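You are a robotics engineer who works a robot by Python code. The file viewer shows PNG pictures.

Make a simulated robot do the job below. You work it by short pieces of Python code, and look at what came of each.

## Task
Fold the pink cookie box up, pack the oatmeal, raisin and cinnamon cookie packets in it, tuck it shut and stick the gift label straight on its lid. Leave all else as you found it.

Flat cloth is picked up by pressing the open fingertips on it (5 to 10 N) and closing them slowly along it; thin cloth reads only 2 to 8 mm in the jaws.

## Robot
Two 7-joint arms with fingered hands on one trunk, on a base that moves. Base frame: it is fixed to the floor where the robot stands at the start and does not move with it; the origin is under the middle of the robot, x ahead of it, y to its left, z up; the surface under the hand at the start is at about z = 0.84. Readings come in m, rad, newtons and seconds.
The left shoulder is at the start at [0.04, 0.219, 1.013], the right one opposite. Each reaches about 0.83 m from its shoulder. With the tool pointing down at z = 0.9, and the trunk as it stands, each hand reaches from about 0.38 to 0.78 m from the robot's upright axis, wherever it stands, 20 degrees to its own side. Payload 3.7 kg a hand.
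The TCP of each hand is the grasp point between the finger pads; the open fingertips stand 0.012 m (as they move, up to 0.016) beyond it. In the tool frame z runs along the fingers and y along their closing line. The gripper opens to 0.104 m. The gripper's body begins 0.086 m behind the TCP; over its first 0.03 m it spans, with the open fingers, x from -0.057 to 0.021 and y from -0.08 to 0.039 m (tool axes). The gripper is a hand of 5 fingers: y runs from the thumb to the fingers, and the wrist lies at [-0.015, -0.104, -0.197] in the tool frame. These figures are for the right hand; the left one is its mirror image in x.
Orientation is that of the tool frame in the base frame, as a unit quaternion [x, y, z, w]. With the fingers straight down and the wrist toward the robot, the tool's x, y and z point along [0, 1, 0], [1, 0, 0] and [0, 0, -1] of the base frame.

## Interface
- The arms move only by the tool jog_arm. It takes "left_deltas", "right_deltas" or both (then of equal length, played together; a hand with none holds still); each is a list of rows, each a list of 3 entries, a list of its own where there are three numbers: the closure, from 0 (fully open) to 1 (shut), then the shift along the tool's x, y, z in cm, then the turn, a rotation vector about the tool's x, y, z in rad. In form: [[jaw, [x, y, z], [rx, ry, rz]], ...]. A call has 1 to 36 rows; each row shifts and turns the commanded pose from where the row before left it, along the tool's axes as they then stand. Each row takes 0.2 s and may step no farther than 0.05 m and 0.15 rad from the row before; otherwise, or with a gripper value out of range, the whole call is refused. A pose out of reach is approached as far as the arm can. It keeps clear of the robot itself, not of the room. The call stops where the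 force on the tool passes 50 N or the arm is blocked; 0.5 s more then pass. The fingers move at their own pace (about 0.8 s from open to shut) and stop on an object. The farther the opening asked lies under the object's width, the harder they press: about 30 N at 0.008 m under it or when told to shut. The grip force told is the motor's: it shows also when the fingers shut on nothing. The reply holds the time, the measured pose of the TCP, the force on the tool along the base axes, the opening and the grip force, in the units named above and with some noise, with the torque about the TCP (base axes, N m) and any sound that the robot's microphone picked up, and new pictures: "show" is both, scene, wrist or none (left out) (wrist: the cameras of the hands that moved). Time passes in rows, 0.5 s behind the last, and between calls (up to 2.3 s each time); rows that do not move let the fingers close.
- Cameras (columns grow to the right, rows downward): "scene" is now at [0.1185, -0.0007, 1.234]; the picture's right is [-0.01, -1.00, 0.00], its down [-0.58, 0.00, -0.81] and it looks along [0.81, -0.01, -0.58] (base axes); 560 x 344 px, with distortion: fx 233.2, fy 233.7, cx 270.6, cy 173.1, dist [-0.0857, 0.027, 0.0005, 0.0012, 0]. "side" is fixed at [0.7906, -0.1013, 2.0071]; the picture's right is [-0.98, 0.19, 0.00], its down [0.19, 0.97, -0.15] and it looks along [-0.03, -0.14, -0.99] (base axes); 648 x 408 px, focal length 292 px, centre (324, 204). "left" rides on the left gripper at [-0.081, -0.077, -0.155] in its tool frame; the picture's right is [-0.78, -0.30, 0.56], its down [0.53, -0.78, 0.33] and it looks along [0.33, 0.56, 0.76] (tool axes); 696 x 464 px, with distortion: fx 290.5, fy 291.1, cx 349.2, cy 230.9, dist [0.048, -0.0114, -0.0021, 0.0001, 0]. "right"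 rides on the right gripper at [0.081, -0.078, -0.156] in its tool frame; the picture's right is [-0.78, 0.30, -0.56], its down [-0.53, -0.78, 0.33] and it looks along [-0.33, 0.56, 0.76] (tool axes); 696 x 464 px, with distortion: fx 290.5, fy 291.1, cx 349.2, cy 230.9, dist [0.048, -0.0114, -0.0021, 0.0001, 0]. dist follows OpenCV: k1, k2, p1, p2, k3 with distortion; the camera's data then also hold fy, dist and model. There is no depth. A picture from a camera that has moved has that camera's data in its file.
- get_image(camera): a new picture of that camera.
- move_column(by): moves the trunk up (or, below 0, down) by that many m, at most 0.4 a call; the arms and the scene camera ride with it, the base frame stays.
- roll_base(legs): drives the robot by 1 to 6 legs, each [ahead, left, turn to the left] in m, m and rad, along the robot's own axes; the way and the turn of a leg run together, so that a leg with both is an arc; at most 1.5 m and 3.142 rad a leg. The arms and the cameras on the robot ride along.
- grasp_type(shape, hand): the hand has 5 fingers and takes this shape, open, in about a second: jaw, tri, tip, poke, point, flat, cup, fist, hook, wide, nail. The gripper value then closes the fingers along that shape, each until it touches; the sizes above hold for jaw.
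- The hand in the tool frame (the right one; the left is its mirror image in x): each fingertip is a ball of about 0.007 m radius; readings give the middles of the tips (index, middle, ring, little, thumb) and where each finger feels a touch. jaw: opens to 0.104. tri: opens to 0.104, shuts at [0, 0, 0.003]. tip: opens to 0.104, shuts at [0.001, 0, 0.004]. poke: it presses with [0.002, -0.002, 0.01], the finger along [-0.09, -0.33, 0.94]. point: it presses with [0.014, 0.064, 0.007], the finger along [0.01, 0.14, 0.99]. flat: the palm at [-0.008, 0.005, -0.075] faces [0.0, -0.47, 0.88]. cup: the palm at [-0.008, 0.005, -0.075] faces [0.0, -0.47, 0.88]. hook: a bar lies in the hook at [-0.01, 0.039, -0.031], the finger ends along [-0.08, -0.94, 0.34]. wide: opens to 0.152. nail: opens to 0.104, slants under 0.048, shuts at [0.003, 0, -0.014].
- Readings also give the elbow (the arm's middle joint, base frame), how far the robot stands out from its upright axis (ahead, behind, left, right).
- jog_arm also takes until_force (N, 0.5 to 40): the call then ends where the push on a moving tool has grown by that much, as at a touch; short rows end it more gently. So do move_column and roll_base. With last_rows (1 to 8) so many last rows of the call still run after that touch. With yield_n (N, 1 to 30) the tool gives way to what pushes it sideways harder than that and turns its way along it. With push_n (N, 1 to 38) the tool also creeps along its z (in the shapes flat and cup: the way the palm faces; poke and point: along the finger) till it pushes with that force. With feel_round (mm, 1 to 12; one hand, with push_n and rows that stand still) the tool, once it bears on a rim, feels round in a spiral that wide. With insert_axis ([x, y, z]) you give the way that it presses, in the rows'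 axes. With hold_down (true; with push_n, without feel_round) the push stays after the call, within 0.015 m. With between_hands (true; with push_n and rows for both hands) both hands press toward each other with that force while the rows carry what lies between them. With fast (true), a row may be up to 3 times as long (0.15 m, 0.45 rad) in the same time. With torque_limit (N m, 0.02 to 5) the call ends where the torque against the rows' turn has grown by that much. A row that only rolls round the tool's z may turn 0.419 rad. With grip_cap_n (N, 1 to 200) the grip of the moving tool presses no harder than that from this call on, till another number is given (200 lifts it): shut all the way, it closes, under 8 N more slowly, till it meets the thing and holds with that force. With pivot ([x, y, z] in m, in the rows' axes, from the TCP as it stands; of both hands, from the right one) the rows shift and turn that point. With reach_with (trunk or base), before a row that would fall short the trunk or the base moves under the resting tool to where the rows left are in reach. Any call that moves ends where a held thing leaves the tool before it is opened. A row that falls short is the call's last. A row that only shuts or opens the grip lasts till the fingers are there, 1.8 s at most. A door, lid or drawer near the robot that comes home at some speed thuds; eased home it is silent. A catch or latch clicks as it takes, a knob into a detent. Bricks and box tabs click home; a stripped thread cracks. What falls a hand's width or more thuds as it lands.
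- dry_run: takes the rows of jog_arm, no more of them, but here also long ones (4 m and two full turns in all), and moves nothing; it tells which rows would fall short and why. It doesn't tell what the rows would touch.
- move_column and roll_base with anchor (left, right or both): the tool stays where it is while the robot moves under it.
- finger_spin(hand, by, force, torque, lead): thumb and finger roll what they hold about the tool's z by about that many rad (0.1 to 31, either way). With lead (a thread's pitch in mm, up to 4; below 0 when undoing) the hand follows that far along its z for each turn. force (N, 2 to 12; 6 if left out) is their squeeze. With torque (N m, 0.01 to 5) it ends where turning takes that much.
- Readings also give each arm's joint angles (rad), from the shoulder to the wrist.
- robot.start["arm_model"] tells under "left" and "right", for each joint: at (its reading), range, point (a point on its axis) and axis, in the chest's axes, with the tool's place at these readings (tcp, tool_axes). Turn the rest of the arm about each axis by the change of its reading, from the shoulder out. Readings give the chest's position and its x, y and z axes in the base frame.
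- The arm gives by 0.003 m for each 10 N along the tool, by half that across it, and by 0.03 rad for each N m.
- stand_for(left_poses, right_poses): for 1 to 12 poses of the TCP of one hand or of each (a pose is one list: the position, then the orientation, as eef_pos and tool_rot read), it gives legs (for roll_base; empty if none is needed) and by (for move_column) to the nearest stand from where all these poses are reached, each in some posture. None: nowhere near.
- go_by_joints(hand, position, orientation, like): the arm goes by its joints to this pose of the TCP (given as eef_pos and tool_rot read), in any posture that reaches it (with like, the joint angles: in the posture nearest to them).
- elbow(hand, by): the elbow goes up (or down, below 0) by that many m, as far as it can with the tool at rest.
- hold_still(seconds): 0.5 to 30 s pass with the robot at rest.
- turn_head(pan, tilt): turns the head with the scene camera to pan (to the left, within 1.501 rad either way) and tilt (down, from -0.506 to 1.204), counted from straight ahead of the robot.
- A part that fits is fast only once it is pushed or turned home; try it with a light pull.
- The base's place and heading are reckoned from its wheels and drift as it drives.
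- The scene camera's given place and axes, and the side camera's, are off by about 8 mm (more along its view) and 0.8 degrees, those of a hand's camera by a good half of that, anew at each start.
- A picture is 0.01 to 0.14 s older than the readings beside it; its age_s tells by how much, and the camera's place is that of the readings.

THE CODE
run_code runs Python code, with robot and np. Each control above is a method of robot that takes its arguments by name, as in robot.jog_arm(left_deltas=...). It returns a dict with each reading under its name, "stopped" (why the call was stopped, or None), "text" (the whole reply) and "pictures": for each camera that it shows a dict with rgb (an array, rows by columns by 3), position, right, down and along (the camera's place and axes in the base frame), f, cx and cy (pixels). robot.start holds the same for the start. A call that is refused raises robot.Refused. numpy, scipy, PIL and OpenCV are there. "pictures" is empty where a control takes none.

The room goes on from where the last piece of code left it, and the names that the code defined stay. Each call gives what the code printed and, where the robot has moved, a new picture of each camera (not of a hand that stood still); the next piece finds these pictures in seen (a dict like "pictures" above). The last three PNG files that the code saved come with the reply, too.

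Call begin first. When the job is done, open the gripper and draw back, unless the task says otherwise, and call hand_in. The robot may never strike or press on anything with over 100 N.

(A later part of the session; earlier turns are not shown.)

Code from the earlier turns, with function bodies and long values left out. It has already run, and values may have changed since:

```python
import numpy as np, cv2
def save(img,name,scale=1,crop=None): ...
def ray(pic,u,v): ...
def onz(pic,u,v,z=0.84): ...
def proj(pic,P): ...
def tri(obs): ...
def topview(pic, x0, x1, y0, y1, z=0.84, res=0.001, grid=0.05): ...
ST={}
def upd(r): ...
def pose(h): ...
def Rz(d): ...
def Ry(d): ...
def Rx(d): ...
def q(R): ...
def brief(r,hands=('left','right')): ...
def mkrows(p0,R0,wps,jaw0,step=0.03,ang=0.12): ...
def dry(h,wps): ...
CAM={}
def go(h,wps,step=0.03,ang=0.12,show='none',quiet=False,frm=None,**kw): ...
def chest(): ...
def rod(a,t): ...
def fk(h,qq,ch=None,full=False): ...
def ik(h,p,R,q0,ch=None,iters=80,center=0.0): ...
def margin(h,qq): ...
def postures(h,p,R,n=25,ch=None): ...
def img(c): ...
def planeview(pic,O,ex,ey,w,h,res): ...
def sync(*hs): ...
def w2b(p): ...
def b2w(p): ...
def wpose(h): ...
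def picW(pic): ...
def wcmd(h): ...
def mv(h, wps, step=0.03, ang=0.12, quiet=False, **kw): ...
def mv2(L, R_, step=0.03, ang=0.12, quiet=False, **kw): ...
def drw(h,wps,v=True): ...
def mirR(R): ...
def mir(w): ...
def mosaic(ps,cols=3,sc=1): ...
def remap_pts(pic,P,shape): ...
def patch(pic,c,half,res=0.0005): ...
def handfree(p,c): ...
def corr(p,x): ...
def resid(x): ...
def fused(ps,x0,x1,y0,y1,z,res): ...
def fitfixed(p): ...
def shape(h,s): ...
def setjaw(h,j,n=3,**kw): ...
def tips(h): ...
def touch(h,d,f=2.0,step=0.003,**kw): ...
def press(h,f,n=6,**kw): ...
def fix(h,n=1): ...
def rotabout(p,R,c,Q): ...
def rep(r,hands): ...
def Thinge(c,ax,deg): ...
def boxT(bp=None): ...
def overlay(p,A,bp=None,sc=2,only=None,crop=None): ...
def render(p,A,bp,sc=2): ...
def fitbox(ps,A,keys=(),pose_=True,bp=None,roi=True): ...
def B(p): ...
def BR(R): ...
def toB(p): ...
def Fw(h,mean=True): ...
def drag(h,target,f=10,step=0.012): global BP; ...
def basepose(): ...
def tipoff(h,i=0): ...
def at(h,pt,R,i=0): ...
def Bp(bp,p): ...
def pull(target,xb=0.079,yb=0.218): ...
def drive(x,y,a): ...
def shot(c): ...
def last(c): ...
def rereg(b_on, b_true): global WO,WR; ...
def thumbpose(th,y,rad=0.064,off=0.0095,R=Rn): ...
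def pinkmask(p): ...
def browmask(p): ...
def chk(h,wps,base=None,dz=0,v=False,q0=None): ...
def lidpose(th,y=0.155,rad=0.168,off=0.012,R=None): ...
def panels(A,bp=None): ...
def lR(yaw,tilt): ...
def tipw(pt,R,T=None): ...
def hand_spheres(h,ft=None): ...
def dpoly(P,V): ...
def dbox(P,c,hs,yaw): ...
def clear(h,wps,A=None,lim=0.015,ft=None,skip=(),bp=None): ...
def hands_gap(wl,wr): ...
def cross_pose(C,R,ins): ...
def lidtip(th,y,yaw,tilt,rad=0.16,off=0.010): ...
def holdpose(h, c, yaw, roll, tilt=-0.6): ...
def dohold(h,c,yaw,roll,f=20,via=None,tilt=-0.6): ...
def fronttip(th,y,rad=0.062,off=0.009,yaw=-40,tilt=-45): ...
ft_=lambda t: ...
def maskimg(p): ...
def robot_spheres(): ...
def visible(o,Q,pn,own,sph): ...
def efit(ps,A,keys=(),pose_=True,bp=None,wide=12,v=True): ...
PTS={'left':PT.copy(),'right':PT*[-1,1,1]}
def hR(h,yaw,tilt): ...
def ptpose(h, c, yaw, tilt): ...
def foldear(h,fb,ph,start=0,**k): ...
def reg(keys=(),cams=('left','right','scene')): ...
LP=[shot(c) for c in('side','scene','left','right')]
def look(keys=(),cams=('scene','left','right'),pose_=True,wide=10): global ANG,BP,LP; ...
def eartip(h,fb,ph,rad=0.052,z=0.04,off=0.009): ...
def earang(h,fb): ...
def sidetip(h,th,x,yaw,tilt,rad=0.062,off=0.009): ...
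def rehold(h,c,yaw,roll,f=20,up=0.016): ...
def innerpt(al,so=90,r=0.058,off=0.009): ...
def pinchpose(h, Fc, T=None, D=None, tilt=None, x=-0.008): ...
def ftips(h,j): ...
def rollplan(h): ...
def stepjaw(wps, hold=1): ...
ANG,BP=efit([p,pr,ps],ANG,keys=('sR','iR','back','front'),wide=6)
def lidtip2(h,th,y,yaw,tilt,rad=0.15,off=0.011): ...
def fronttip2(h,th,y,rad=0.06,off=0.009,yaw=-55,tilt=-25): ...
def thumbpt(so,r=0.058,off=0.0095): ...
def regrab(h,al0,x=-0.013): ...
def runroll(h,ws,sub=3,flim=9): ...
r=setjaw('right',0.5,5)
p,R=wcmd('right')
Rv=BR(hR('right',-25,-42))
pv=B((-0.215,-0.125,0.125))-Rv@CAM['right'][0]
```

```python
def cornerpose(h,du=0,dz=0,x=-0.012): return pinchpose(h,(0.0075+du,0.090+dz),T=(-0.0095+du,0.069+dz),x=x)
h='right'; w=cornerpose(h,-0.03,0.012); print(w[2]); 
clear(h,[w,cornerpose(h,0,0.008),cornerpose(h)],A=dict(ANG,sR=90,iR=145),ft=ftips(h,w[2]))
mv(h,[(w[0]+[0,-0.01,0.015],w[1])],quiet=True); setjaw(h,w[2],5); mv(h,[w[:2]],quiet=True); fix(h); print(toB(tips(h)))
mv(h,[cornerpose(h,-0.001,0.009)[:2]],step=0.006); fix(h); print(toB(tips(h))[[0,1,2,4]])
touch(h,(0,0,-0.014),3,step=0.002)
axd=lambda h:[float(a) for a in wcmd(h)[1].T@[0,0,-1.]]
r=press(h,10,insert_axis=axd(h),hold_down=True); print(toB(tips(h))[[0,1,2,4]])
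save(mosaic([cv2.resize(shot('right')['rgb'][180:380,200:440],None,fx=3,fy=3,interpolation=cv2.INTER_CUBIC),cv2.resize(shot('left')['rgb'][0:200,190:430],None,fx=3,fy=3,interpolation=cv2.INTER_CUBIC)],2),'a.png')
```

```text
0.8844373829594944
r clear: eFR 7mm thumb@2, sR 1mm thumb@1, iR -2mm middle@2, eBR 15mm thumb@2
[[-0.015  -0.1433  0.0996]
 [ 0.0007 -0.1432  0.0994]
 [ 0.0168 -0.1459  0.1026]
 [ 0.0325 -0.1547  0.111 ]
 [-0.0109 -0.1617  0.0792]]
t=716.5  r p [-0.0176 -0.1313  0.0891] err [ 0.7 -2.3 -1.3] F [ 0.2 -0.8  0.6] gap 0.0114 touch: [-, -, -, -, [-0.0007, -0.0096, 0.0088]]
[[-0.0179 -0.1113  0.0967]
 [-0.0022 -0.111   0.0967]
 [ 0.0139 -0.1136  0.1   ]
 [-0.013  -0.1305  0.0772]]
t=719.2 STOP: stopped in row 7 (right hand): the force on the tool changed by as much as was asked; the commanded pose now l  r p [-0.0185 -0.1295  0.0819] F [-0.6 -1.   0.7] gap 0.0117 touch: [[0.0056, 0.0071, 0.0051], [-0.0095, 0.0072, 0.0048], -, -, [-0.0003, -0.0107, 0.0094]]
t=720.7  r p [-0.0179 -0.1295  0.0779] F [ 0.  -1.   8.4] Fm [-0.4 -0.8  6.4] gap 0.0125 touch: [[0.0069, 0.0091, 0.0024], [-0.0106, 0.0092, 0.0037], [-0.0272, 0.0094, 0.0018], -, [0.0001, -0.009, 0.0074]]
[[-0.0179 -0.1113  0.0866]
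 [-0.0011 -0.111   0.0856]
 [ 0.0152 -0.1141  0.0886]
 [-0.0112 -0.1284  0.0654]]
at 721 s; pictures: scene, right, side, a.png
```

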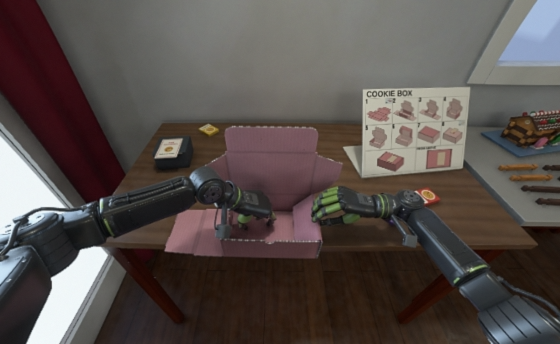

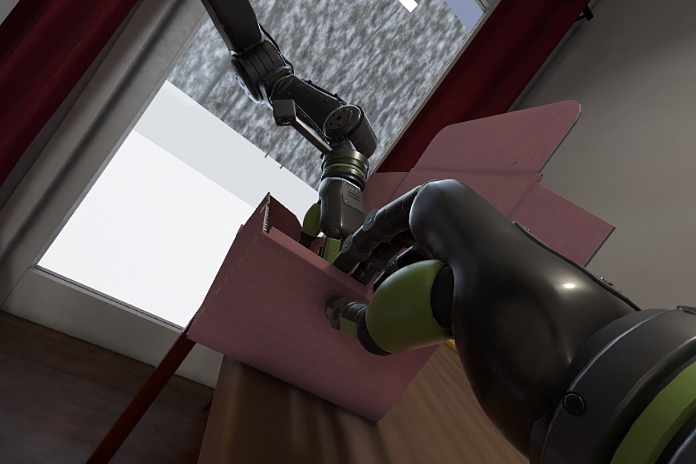

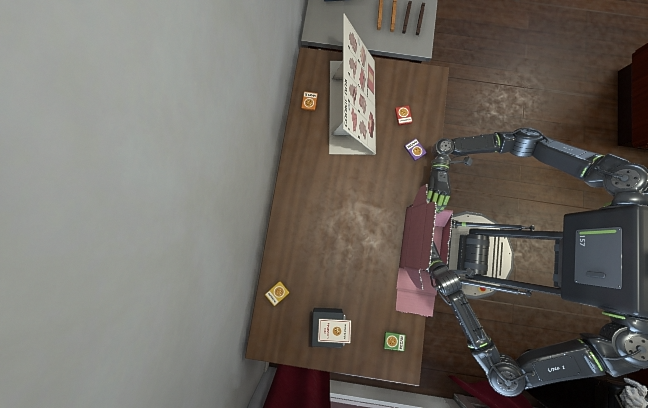

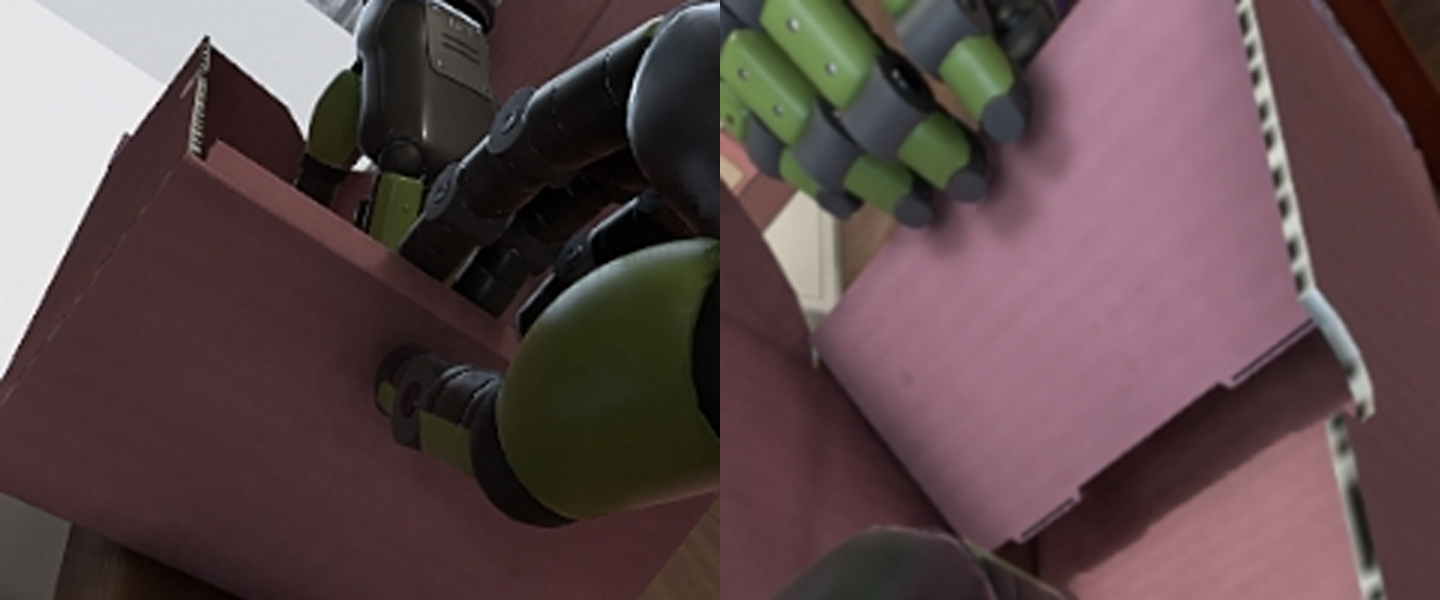

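```python
sync('left'); p,R=wcmd('left'); mv('left',[(p+[0,0,0.02],R),(p+[-0.01,0.0,0.12],R),(B((-0.035,0.06,0.15)),BR(hR('left',-72,-12)))],quiet=True,step=0.02)
shape('left','point'); upd(robot.hold_still(seconds=1.0)); PTS['left']=np.array(ST['left_fingertips'][0]); print(PTS['left'])
ANG.update(sR=89,iR=140); look(('sR','iR','back','front'),wide=10)
def footpose(h,al,x=-0.012,r=0.064,yaw=-70,tilt=-12,du=0):
    u,z=innerpt(al,r=r); return ptpose(h,(x,-(0.118-u-du),max(z,0.013)),yaw,tilt)
h='left'
arc=[footpose(h,a) for a in(125,140,152,164,174,182)]
for a,w in zip((140,140,152,164,174,182),arc): clear(h,[w],A=dict(ANG,iR=a),lim=0.012)
print([hands_gap(w,wpose('right')) for w in arc]); drw(h,arc)
save(overlay(LP[1],ANG,sc=1.5),'a.png')
```

```text
[-0.0137  0.0619 -0.0006]
efit [-0.0037 -0.0071 -0.9038] {'sR': '84.3±0.2', 'iR': '146.9±0.7', 'back': '91.8±0.0', 'front': '90.3±0.1'} n 1221 med 0.23
l clear: ok
l clear: iR -1mm index@0
l clear: iR 0mm index@0
l clear: base 11mm index@0, iR 1mm index@0
l clear: table 11mm index@0, base 7mm index@0, eFR 9mm index@0, iR 2mm index@0
l clear: table 9mm index@0, base 5mm index@0, eFR -0mm index@0, eBR 10mm index@0, sR 7mm index@0, iR 2mm index@0
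['47mm index/index', '40mm index/index', '32mm index/index', '25mm index/index', '20mm index/index', '15mm index/index']
left every row is in reach
at 726 s; pictures: scene, left, side, a.png
```

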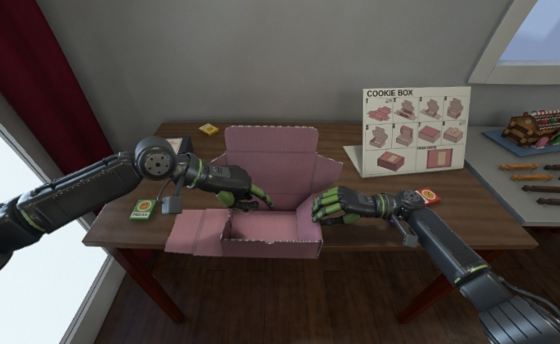

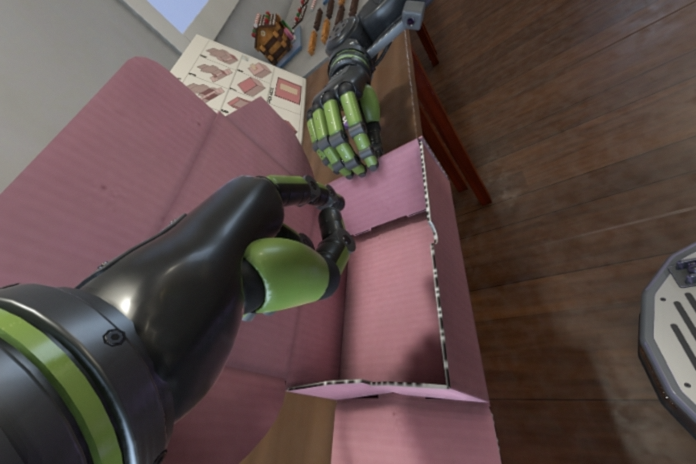

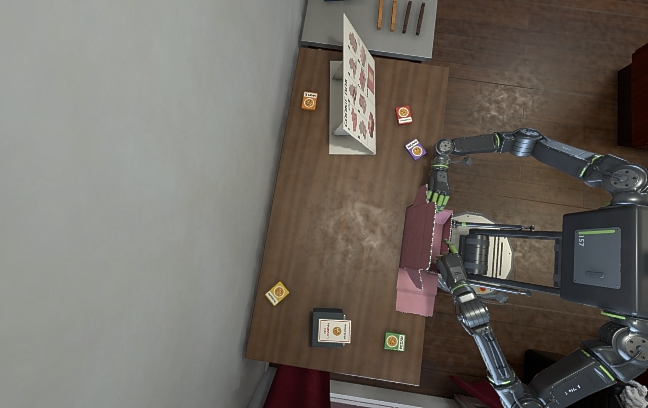

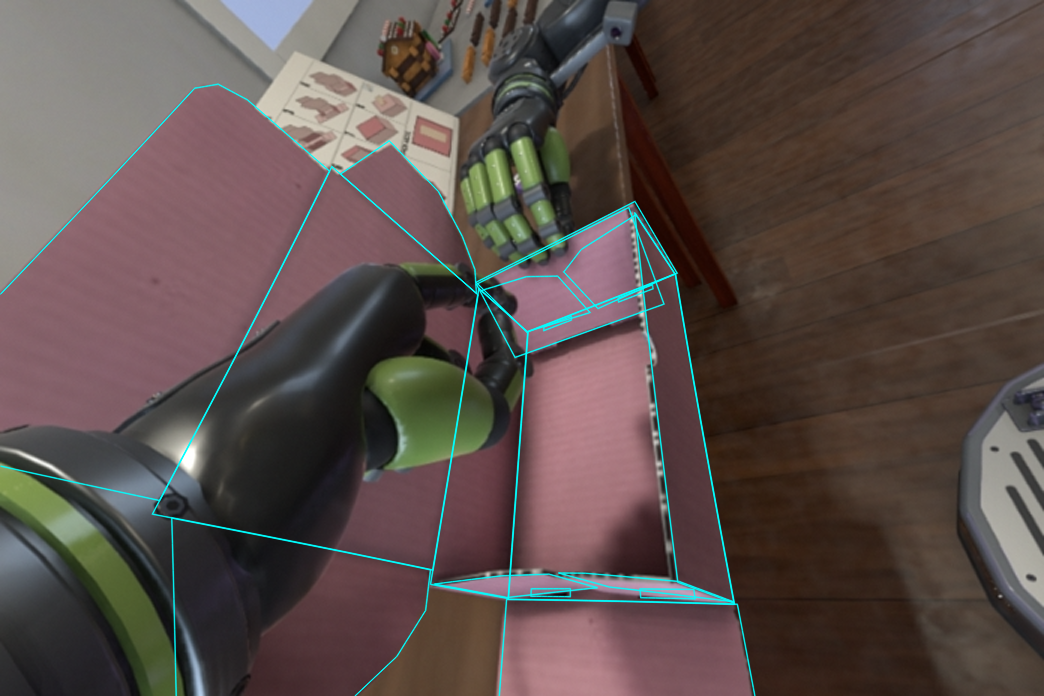

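```python
ANG.update(sR=88,iR=143)
mv(h,[(arc[0][0]+[0,0.01,0.04],arc[0][1]),arc[0]],quiet=True,step=0.015); fix(h)
for w in arc[1:]+[footpose(h,182,du=-0.002),footpose(h,182,du=-0.004)]:
    r=mv(h,[w+(None,3),w+(None,2)]); print('     ',toB(tips(h)[0]),'R',toB(tips('right')[1]),np.round(Fw('right'),1))
    if r['stopped'] or Fw(h)[1]>7: break
save(shot('left'),'a.png',4,(280,130,480,290))
```

```text
t=730.8  l p [-0.0255 -0.0087  0.0279] err [-2.   0.   2.2] F [-0.7 -0.7  0.5] Fm [ 0.3 -0.3 -0.4] gap 0.0000
      [-0.0139 -0.0634  0.041 ] R [-0.0005 -0.1105  0.0833] [-1.8 -0.5 10.6]
t=732.0  l p [-0.025  -0.0176  0.0184] err [-1.3  1.   2.4] F [-0.4  0.4  0. ] Fm [-0.6 -0.3  0. ] gap 0.0960
      [-0.0132 -0.0723  0.0316] R [-0.0005 -0.1104  0.0832] [-2.4 -0.8 10.1]
t=733.0  l p [-0.0231 -0.0311  0.0083] err [ 0.8 -1.  -0.2] F [-0.5  0.2  0.3] Fm [-0.3  0.5  0.1] gap 0.0960 touch: [[-0.0188, 0.0682, 0.0052], -, -, -, -]
      [-0.0105 -0.0873  0.021 ] R [-0.0025 -0.1108  0.0848] [-0.9 -1.1  9.2]
t=734.5  l p [-0.0234 -0.0409  0.0042] err [ 0.6 -0.1 -0. ] F [-1.1 -0.4  0.2] Fm [0.3 1.  0.3] gap 0.0960 touch: [[-0.0187, 0.0688, 0.0058], -, -, -, -]
      [-0.0119 -0.0954  0.0162] R [-0.0018 -0.1107  0.0835] [-1.8 -2.8  9.4]
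t=736.0  l p [-0.0245 -0.0493  0.0021] err [-0.4  0.3 -0. ] F [0.7 2.6 0.8] Fm [0.5 2.4 1.1] gap 0.0960 touch: [[-0.0186, 0.0669, 0.0058], -, -, -, -]
      [-0.0113 -0.1046  0.0151] R [-0.0021 -0.1109  0.0825] [-1.1 -0.8  8.9]
t=737.5  l p [-0.0225 -0.0507  0.0026] err [1.7 0.9 0.5] F [ 1.2  4.1 -0.6] Fm [ 1.1  3.9 -0.2] gap 0.0960 touch: [[-0.0176, 0.0671, 0.0062], -, -, -, -]
      [-0.0115 -0.1044  0.0147] R [-0.0009 -0.1121  0.0822] [-1.4 -1.8  9.7]
t=739.0  l p [-0.024  -0.0503  0.0012] err [ 0.2  3.3 -0.9] F [-0.2  5.7 -0.5] Fm [ 0.6  5.5 -1.1] gap 0.0960 touch: [[-0.0175, 0.0668, 0.006], -, -, -, -]
      [-0.012  -0.1052  0.0147] R [-0.0001 -0.1113  0.0828] [ 0.2 -2.9 10. ]
at 739 s; pictures: scene, left, side, a.png
```

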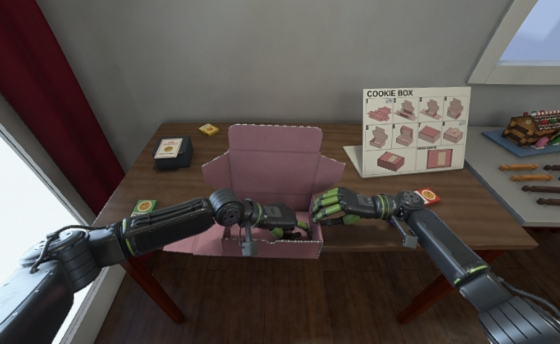

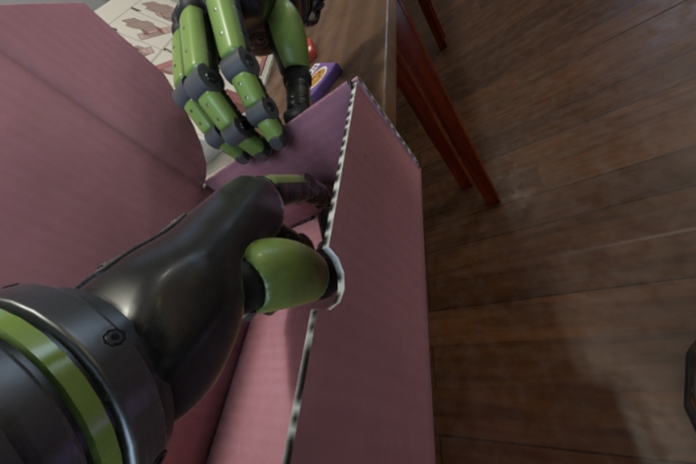

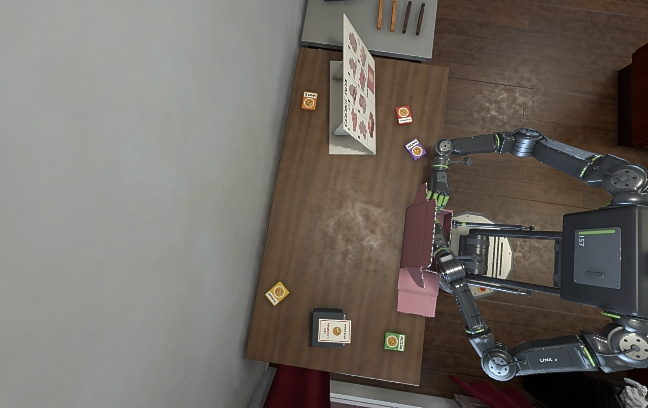

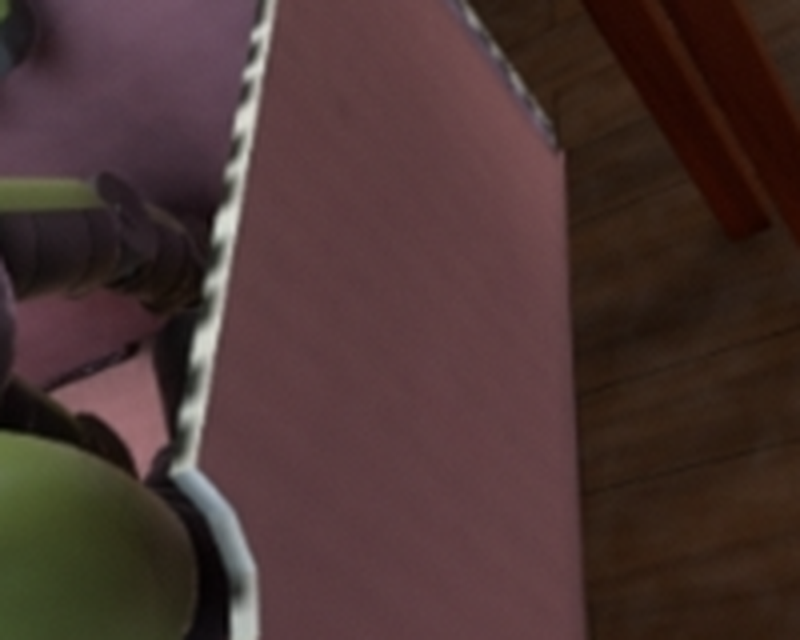

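```python
r=press('right',22,n=8,insert_axis=axd('right'),hold_down=True); print(toB(tips('right'))[[0,1,2,4]]); rep(r,('left',))
r=mv('left',[footpose(h,182,du=-0.005)+(None,2),footpose(h,182,du=-0.005)+(None,2)])
for al in(176,168,155):
    r=mv(h,[footpose(h,al)+(None,3),footpose(h,al)+(None,2)])
p,R=wcmd(h); mv(h,[(p+[0,0.04,0.05],R)],quiet=True)
p_=shot('left'); save(p_,'a.png',4,(260,80,460,260))
```

```text
t=741.1  r p [-0.0174 -0.1305  0.0679] F [-2.3 -4.4 19.7] Fm [-1.9 -4.1 17.8] gap 0.0158 grip 14.9 touch: [[0.0061, 0.0167, 0.0], [-0.0131, 0.0161, 0.0011], [-0.0275, 0.0167, -0.0002], -, [-0.0025, -0.007, 0.0079]]
[[-0.0171 -0.1071  0.0797]
 [ 0.0003 -0.1073  0.0785]
 [ 0.0148 -0.1099  0.0835]
 [-0.0117 -0.1285  0.0629]]
t=741.1  l p [-0.0228 -0.051   0.0015] err [ 1.4  2.6 -0.6] F [ 1.7  6.  -1.4] Fm [ 1.2  6.2 -1.3] gap 0.0960 touch: [[-0.0196, 0.0668, 0.0051], -, -, -, -]
t=742.4  l p [-0.0229 -0.0513  0.0031] err [1.3 3.3 1. ] F [0.8 7.4 0.4] Fm [1.1 8.2 0.7] gap 0.0000 touch: [[-0.0183, 0.0663, 0.0065], -, -, -, -]
t=743.9  l p [-0.0248 -0.0436  0.0047] err [-0.8 -0.7  1.1] F [-1.7  1.4  0.1] Fm [-0.5  2.3 -0.5] gap 0.0000 touch: [[-0.0203, 0.0748, 0.0024], -, -, -, -]
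t=745.4  l p [-0.023  -0.0363  0.0082] err [ 0.9 -2.   1.7] F [-0.8  0.1  0.6] Fm [-0.1 -0.  -0.1] gap 0.0960
t=747.0  l p [-0.0236 -0.0223  0.0148] err [ 0.1 -1.   0.9] F [0.1 0.  0.4] Fm [0.2 0.3 0.1] gap 0.0960
at 748 s; pictures: scene, right, left, side, a.png
```

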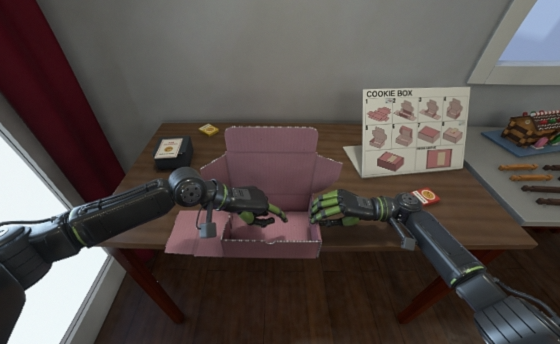

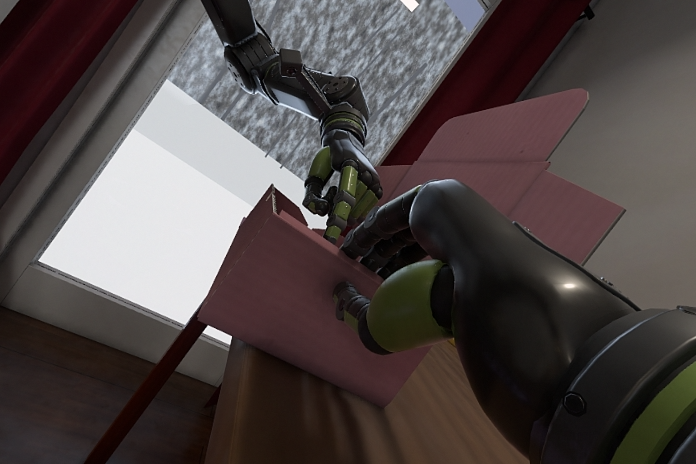

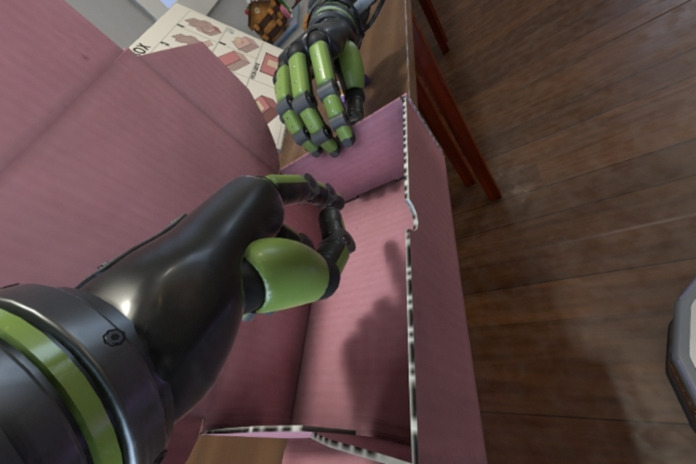

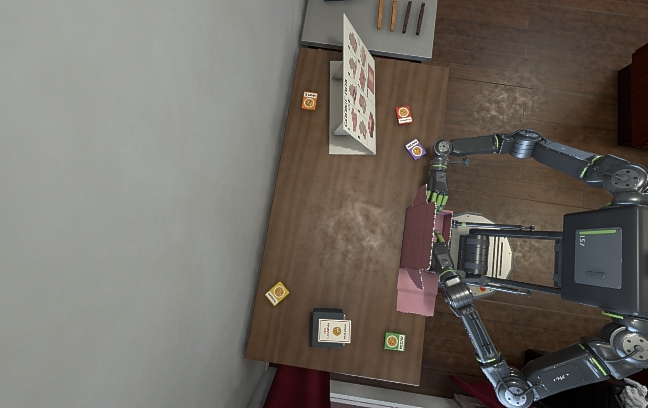

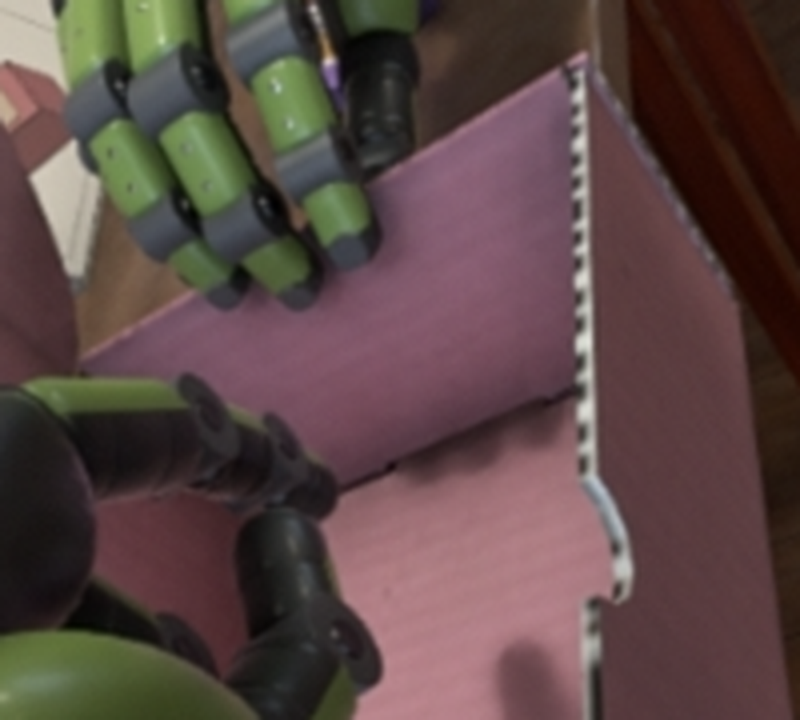

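```python
sync('right'); p,R=wcmd('right'); r=mv('right',[(p+[0,0,0.008],R,None,3),(p+[0,0,0.008],R,0.7,1),(p+[0,0,0.008],R,0.7,3),(p+[0,-0.005,0.035],R),(p+[-0.01,-0.06,0.07],R)],step=0.012)
ANG.update(sR=88,iR=178); look(('sR','iR','back','front'),wide=8)
save(LP[1],'a.png',4,(260,80,460,260))
```

```text
t=752.4  r p [-0.0268 -0.1897  0.1252] err [ -0.5   1.8 -10.3] F [-0.5 -0.1  0.1] gap 0.0325
efit [-0.0071 -0.0072  0.6705] {'sR': '86.6±0.3', 'iR': '111.5±0.3', 'back': '91.1±0.1', 'front': '90.2±0.1'} n 1126 med 0.39
at 752 s; pictures: scene, right, side, a.png
```

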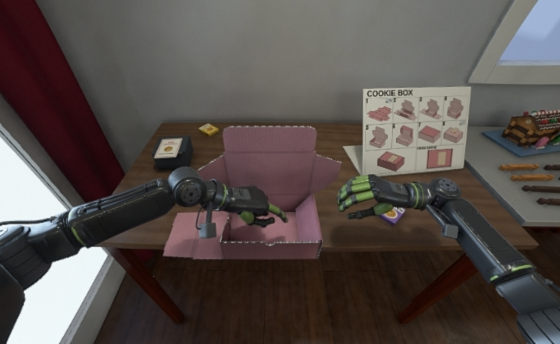

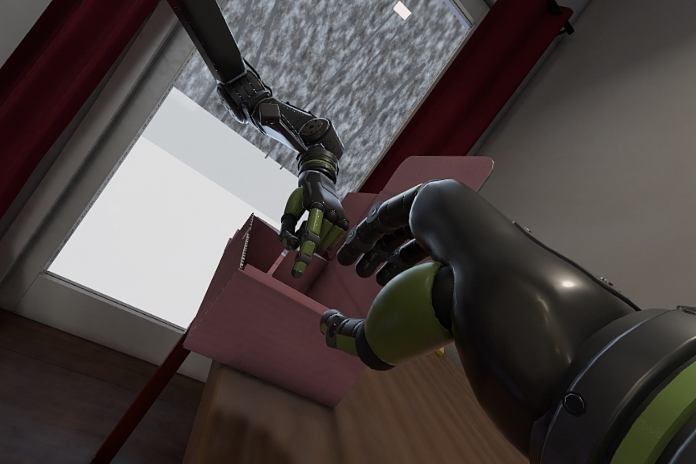

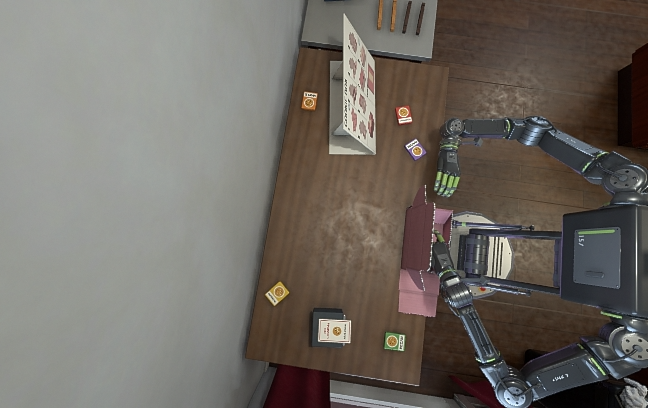

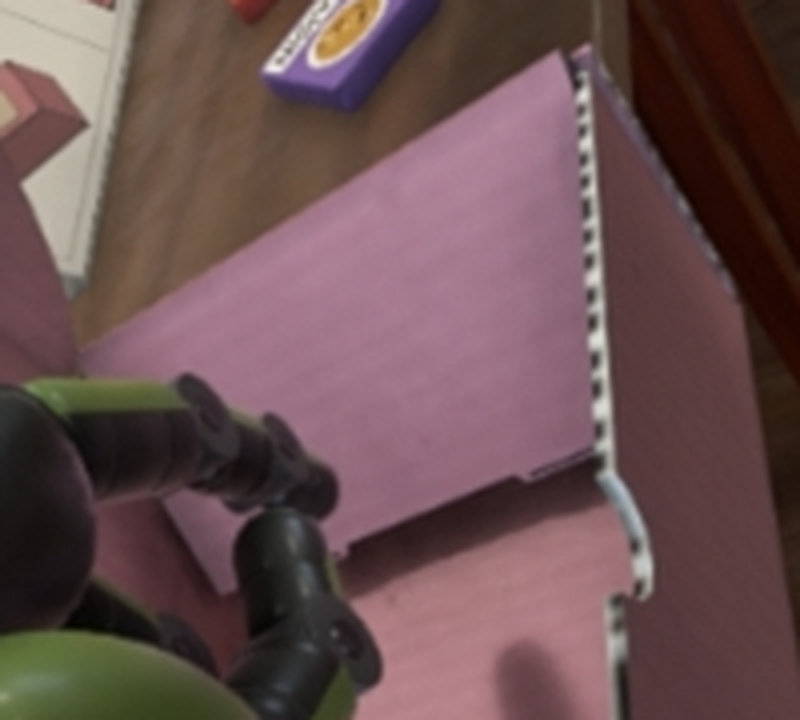

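```python
import inspect, time
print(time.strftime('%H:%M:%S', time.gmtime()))
ANG['iR']=143
print(ANG, BP)
for c in ['scene','left','right']:
    p=shot(c)
    save(p['rgb'],'c_'+c,2 if c=='scene' else 1.5)
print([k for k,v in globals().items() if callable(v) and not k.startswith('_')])
```

```text
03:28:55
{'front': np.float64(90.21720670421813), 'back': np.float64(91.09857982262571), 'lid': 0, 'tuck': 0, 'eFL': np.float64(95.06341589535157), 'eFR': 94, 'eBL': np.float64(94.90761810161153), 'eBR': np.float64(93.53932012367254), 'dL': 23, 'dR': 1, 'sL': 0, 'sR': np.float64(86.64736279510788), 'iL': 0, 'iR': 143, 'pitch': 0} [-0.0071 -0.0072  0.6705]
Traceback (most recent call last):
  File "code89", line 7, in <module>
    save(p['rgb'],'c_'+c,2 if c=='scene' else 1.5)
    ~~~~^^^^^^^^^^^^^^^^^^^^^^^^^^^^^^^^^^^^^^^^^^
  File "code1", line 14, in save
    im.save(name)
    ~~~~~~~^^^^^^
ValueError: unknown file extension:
at 752 s; pictures: none, as the robot has not moved
```

```python
for c in ['scene','left','right']:
    p=shot(c)
    save(p['rgb'],'c_'+c+'.png',2 if c=='scene' else 1.5)
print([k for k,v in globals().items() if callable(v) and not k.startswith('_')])
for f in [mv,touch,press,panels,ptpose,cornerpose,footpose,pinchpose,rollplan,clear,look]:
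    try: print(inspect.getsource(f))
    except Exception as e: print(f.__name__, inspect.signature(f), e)
```

```text
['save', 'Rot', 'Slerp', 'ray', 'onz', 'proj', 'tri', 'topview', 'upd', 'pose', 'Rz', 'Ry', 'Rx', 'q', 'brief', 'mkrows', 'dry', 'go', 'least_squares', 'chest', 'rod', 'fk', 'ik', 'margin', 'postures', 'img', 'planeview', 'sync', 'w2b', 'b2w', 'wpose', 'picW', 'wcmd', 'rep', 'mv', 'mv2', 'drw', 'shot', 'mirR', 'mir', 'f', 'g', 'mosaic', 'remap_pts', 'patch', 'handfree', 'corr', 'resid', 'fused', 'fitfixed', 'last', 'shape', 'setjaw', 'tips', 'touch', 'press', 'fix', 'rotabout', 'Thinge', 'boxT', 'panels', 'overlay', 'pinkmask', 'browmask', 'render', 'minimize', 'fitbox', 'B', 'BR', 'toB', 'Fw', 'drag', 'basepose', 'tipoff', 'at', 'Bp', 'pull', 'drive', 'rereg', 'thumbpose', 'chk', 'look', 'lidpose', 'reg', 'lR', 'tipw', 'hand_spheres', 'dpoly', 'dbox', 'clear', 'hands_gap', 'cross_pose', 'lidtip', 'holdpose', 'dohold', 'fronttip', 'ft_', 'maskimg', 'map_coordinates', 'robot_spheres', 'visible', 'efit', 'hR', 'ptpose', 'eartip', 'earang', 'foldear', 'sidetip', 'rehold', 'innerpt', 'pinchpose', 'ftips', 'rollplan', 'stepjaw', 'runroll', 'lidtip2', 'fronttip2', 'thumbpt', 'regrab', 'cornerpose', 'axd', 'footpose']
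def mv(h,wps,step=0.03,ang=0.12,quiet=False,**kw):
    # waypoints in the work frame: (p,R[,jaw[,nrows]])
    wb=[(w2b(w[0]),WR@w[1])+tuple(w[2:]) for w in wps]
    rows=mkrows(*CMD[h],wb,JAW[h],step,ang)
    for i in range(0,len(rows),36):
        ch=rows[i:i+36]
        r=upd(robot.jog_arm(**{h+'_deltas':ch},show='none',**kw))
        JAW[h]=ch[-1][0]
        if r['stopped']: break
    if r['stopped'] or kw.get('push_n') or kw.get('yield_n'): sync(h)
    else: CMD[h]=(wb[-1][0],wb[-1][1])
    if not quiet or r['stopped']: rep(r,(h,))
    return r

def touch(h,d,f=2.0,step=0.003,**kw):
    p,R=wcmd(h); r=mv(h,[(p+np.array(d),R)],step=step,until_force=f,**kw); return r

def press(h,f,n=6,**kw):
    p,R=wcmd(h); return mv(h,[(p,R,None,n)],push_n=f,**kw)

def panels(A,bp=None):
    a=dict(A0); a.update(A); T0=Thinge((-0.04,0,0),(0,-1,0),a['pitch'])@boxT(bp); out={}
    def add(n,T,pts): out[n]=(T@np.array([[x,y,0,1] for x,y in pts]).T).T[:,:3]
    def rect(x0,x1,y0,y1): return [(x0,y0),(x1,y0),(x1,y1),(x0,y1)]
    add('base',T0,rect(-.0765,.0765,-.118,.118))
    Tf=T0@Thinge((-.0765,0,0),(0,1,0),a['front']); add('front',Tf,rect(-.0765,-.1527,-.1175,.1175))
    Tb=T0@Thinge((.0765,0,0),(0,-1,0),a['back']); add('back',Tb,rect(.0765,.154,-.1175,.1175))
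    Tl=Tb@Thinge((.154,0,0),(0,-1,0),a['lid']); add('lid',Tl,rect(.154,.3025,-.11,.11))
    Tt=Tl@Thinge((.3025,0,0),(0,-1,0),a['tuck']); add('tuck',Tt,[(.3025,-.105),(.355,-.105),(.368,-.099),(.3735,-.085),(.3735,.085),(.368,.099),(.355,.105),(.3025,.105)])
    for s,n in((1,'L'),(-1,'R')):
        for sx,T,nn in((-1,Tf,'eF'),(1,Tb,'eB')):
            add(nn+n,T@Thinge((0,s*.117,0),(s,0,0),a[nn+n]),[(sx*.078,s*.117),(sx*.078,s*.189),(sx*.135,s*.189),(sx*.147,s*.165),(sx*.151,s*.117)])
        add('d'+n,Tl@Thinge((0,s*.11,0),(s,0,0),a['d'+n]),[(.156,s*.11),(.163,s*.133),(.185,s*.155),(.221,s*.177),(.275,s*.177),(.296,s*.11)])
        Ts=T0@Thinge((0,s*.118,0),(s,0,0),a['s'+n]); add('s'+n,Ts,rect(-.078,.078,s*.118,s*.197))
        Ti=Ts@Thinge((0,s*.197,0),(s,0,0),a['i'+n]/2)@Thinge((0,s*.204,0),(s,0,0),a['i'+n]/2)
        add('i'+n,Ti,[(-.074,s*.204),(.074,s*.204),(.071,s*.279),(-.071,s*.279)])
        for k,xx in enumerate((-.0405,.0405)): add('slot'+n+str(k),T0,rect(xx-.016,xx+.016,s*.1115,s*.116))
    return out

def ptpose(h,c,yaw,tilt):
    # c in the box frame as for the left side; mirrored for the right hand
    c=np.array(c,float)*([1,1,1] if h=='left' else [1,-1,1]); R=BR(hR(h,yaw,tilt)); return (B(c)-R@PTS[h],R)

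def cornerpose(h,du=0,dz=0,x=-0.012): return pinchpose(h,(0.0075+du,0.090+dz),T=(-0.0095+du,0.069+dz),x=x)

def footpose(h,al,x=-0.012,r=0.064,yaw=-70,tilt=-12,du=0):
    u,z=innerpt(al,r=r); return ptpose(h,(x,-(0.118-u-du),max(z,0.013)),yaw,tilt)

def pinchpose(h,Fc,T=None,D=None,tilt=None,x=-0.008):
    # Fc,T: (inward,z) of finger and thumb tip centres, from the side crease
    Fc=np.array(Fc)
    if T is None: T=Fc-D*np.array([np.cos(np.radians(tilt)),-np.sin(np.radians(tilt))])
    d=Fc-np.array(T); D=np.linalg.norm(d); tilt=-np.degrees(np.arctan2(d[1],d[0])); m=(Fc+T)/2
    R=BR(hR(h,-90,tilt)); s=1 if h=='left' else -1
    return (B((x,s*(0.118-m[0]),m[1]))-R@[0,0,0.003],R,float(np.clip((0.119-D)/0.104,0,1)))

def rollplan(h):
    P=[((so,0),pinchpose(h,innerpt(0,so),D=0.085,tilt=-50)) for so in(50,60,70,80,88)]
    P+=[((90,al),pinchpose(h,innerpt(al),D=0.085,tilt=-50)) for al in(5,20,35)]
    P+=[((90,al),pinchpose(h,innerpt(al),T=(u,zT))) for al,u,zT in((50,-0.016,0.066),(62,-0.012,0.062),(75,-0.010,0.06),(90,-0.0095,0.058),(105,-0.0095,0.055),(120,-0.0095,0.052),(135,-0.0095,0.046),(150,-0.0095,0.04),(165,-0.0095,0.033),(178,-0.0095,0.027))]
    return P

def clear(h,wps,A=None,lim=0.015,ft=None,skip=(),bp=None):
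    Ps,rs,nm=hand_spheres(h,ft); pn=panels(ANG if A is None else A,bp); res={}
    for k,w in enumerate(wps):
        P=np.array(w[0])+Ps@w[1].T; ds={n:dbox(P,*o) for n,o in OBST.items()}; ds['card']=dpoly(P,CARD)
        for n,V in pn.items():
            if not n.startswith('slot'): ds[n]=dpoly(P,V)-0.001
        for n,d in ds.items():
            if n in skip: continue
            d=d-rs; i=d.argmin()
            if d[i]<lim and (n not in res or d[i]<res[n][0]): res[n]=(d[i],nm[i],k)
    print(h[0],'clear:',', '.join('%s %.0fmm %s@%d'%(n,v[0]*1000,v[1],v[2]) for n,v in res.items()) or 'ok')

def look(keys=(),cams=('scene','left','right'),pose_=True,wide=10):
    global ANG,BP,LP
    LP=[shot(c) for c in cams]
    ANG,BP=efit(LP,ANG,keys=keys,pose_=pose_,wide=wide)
at 752 s; pictures: c_scene.png, c_left.png, c_right.png
```

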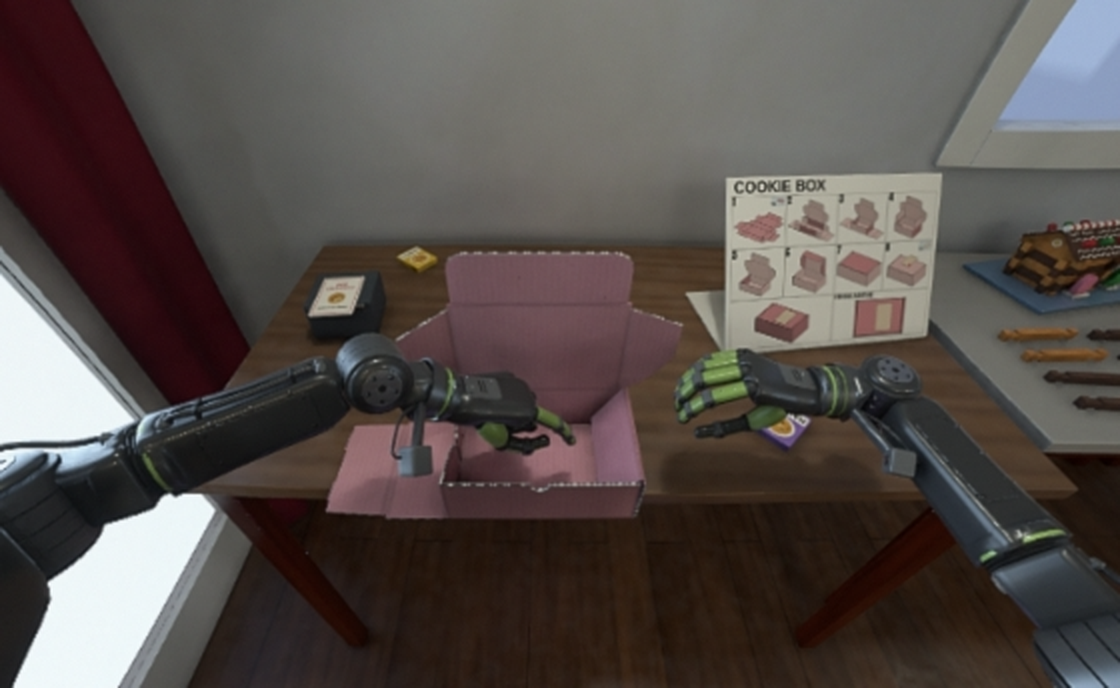

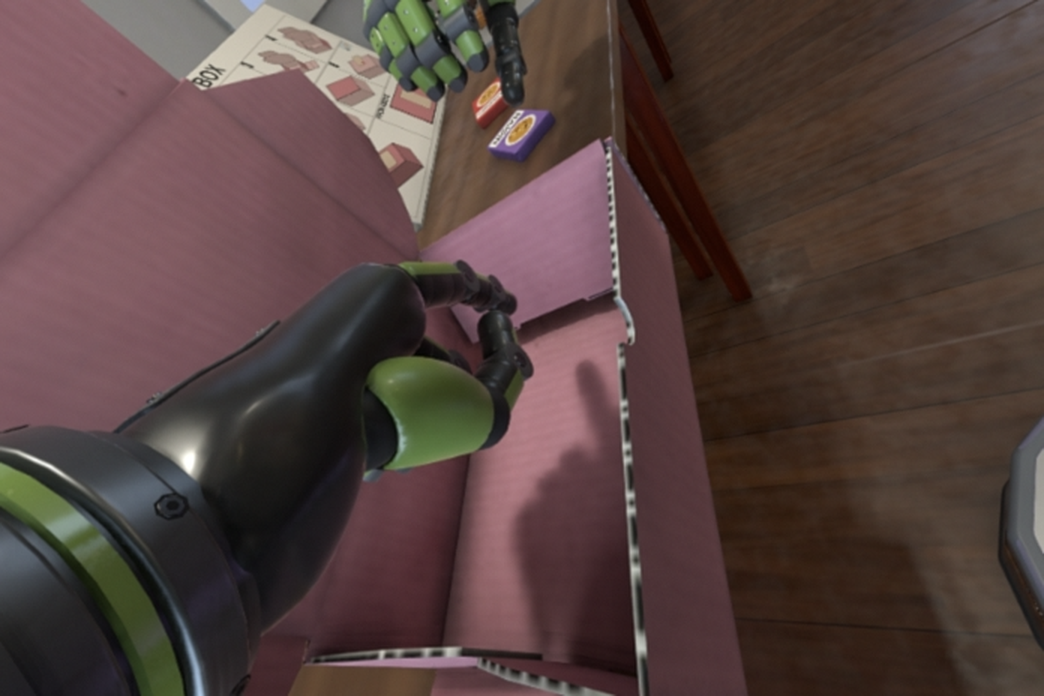

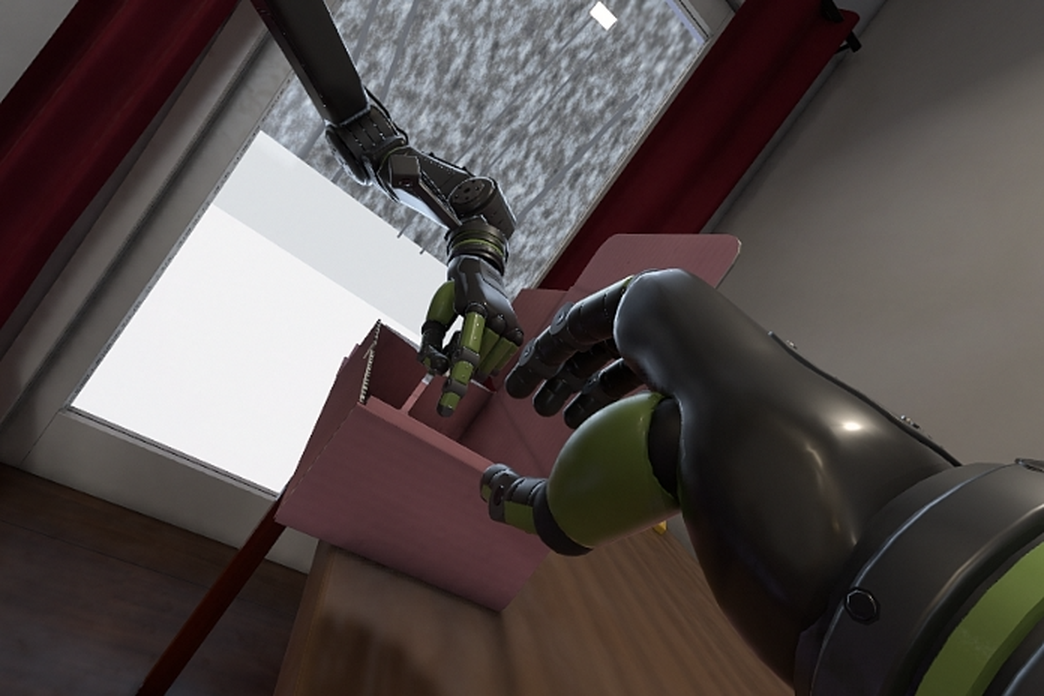

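```python
sync('left'); sync('right')
CO={'right':np.array([0.081,-0.078,-0.156]),'left':np.array([-0.081,-0.077,-0.155])}
def campose(h,c,yaw,tilt):
    R=BR(hR(h,yaw,tilt)); return (B(c)-R@CO[h],R)
print(wpose('right'),wpose('left'))
for yaw,tilt in((5,-45),(10,-50),(0,-40)):
    w=campose('right',(-0.155,-0.112,0.092),yaw,tilt)
    print(yaw,tilt,w[0].round(3),(w[1]@[-0.33,0.56,0.76]).round(2))
    clear('right',[w]); chk('right',[w])
```

```text
(array([-0.0268, -0.1897,  0.1252]), array([[-0.9999,  0.0019,  0.0102],
       [ 0.0091,  0.6308,  0.7759],
       [-0.0049,  0.7759, -0.6308]])) (array([-0.0237,  0.0193,  0.0629]), array([[ 0.9455,  0.3181,  0.0699],
       [ 0.3257, -0.9247, -0.1969],
       [ 0.002 ,  0.2089, -0.9779]]))
5 -45 [-0.002 -0.214  0.037] [ 0.91 -0.4  -0.14]
r clear: table 11mm thumb@0
10 -50 [-0.006 -0.228  0.051] [ 0.88 -0.48 -0.06]
r clear: ok
0 -40 [ 0.    -0.2    0.023] [ 0.92 -0.32 -0.22]
r clear: table -2mm thumb@0
at 752 s; pictures: none, as the robot has not moved
```

```python
w1=campose('right',(-0.16,-0.13,0.17),15,-50); w2=campose('right',(-0.15,-0.116,0.098),10,-50)
p,R=wcmd('right')
w0=(p+[0,-0.04,0.02],R)
print(chk('right',[w0,w1,w2])); clear('right',[w0,w1,w2]); drw('right',[w0,w1,w2])
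mv('right',[w0,w1,w2])
pr=shot('right'); save(pr['rgb'],'a.png',1.5)
uv=proj(pr,B((-0.078,-0.114,0.078))); print(uv)
u,v=np.array(uv).ravel()[:2].astype(int)
save(pr['rgb'],'b.png',6,(max(u-90,0),max(v-70,0),u+70,v+70))
```

```text
0.36(j6) 0.20(j4) 0.44(j4)
r clear: ok
right every row is in reach
t=757.7  r p [-0.0009 -0.231   0.0576] err [0.5 1.4 0.1] F [-0.  -0.2  0.5] gap 0.0325
[[161.7721 215.4642]]
at 758 s; pictures: scene, right, side, a.png, b.png
```

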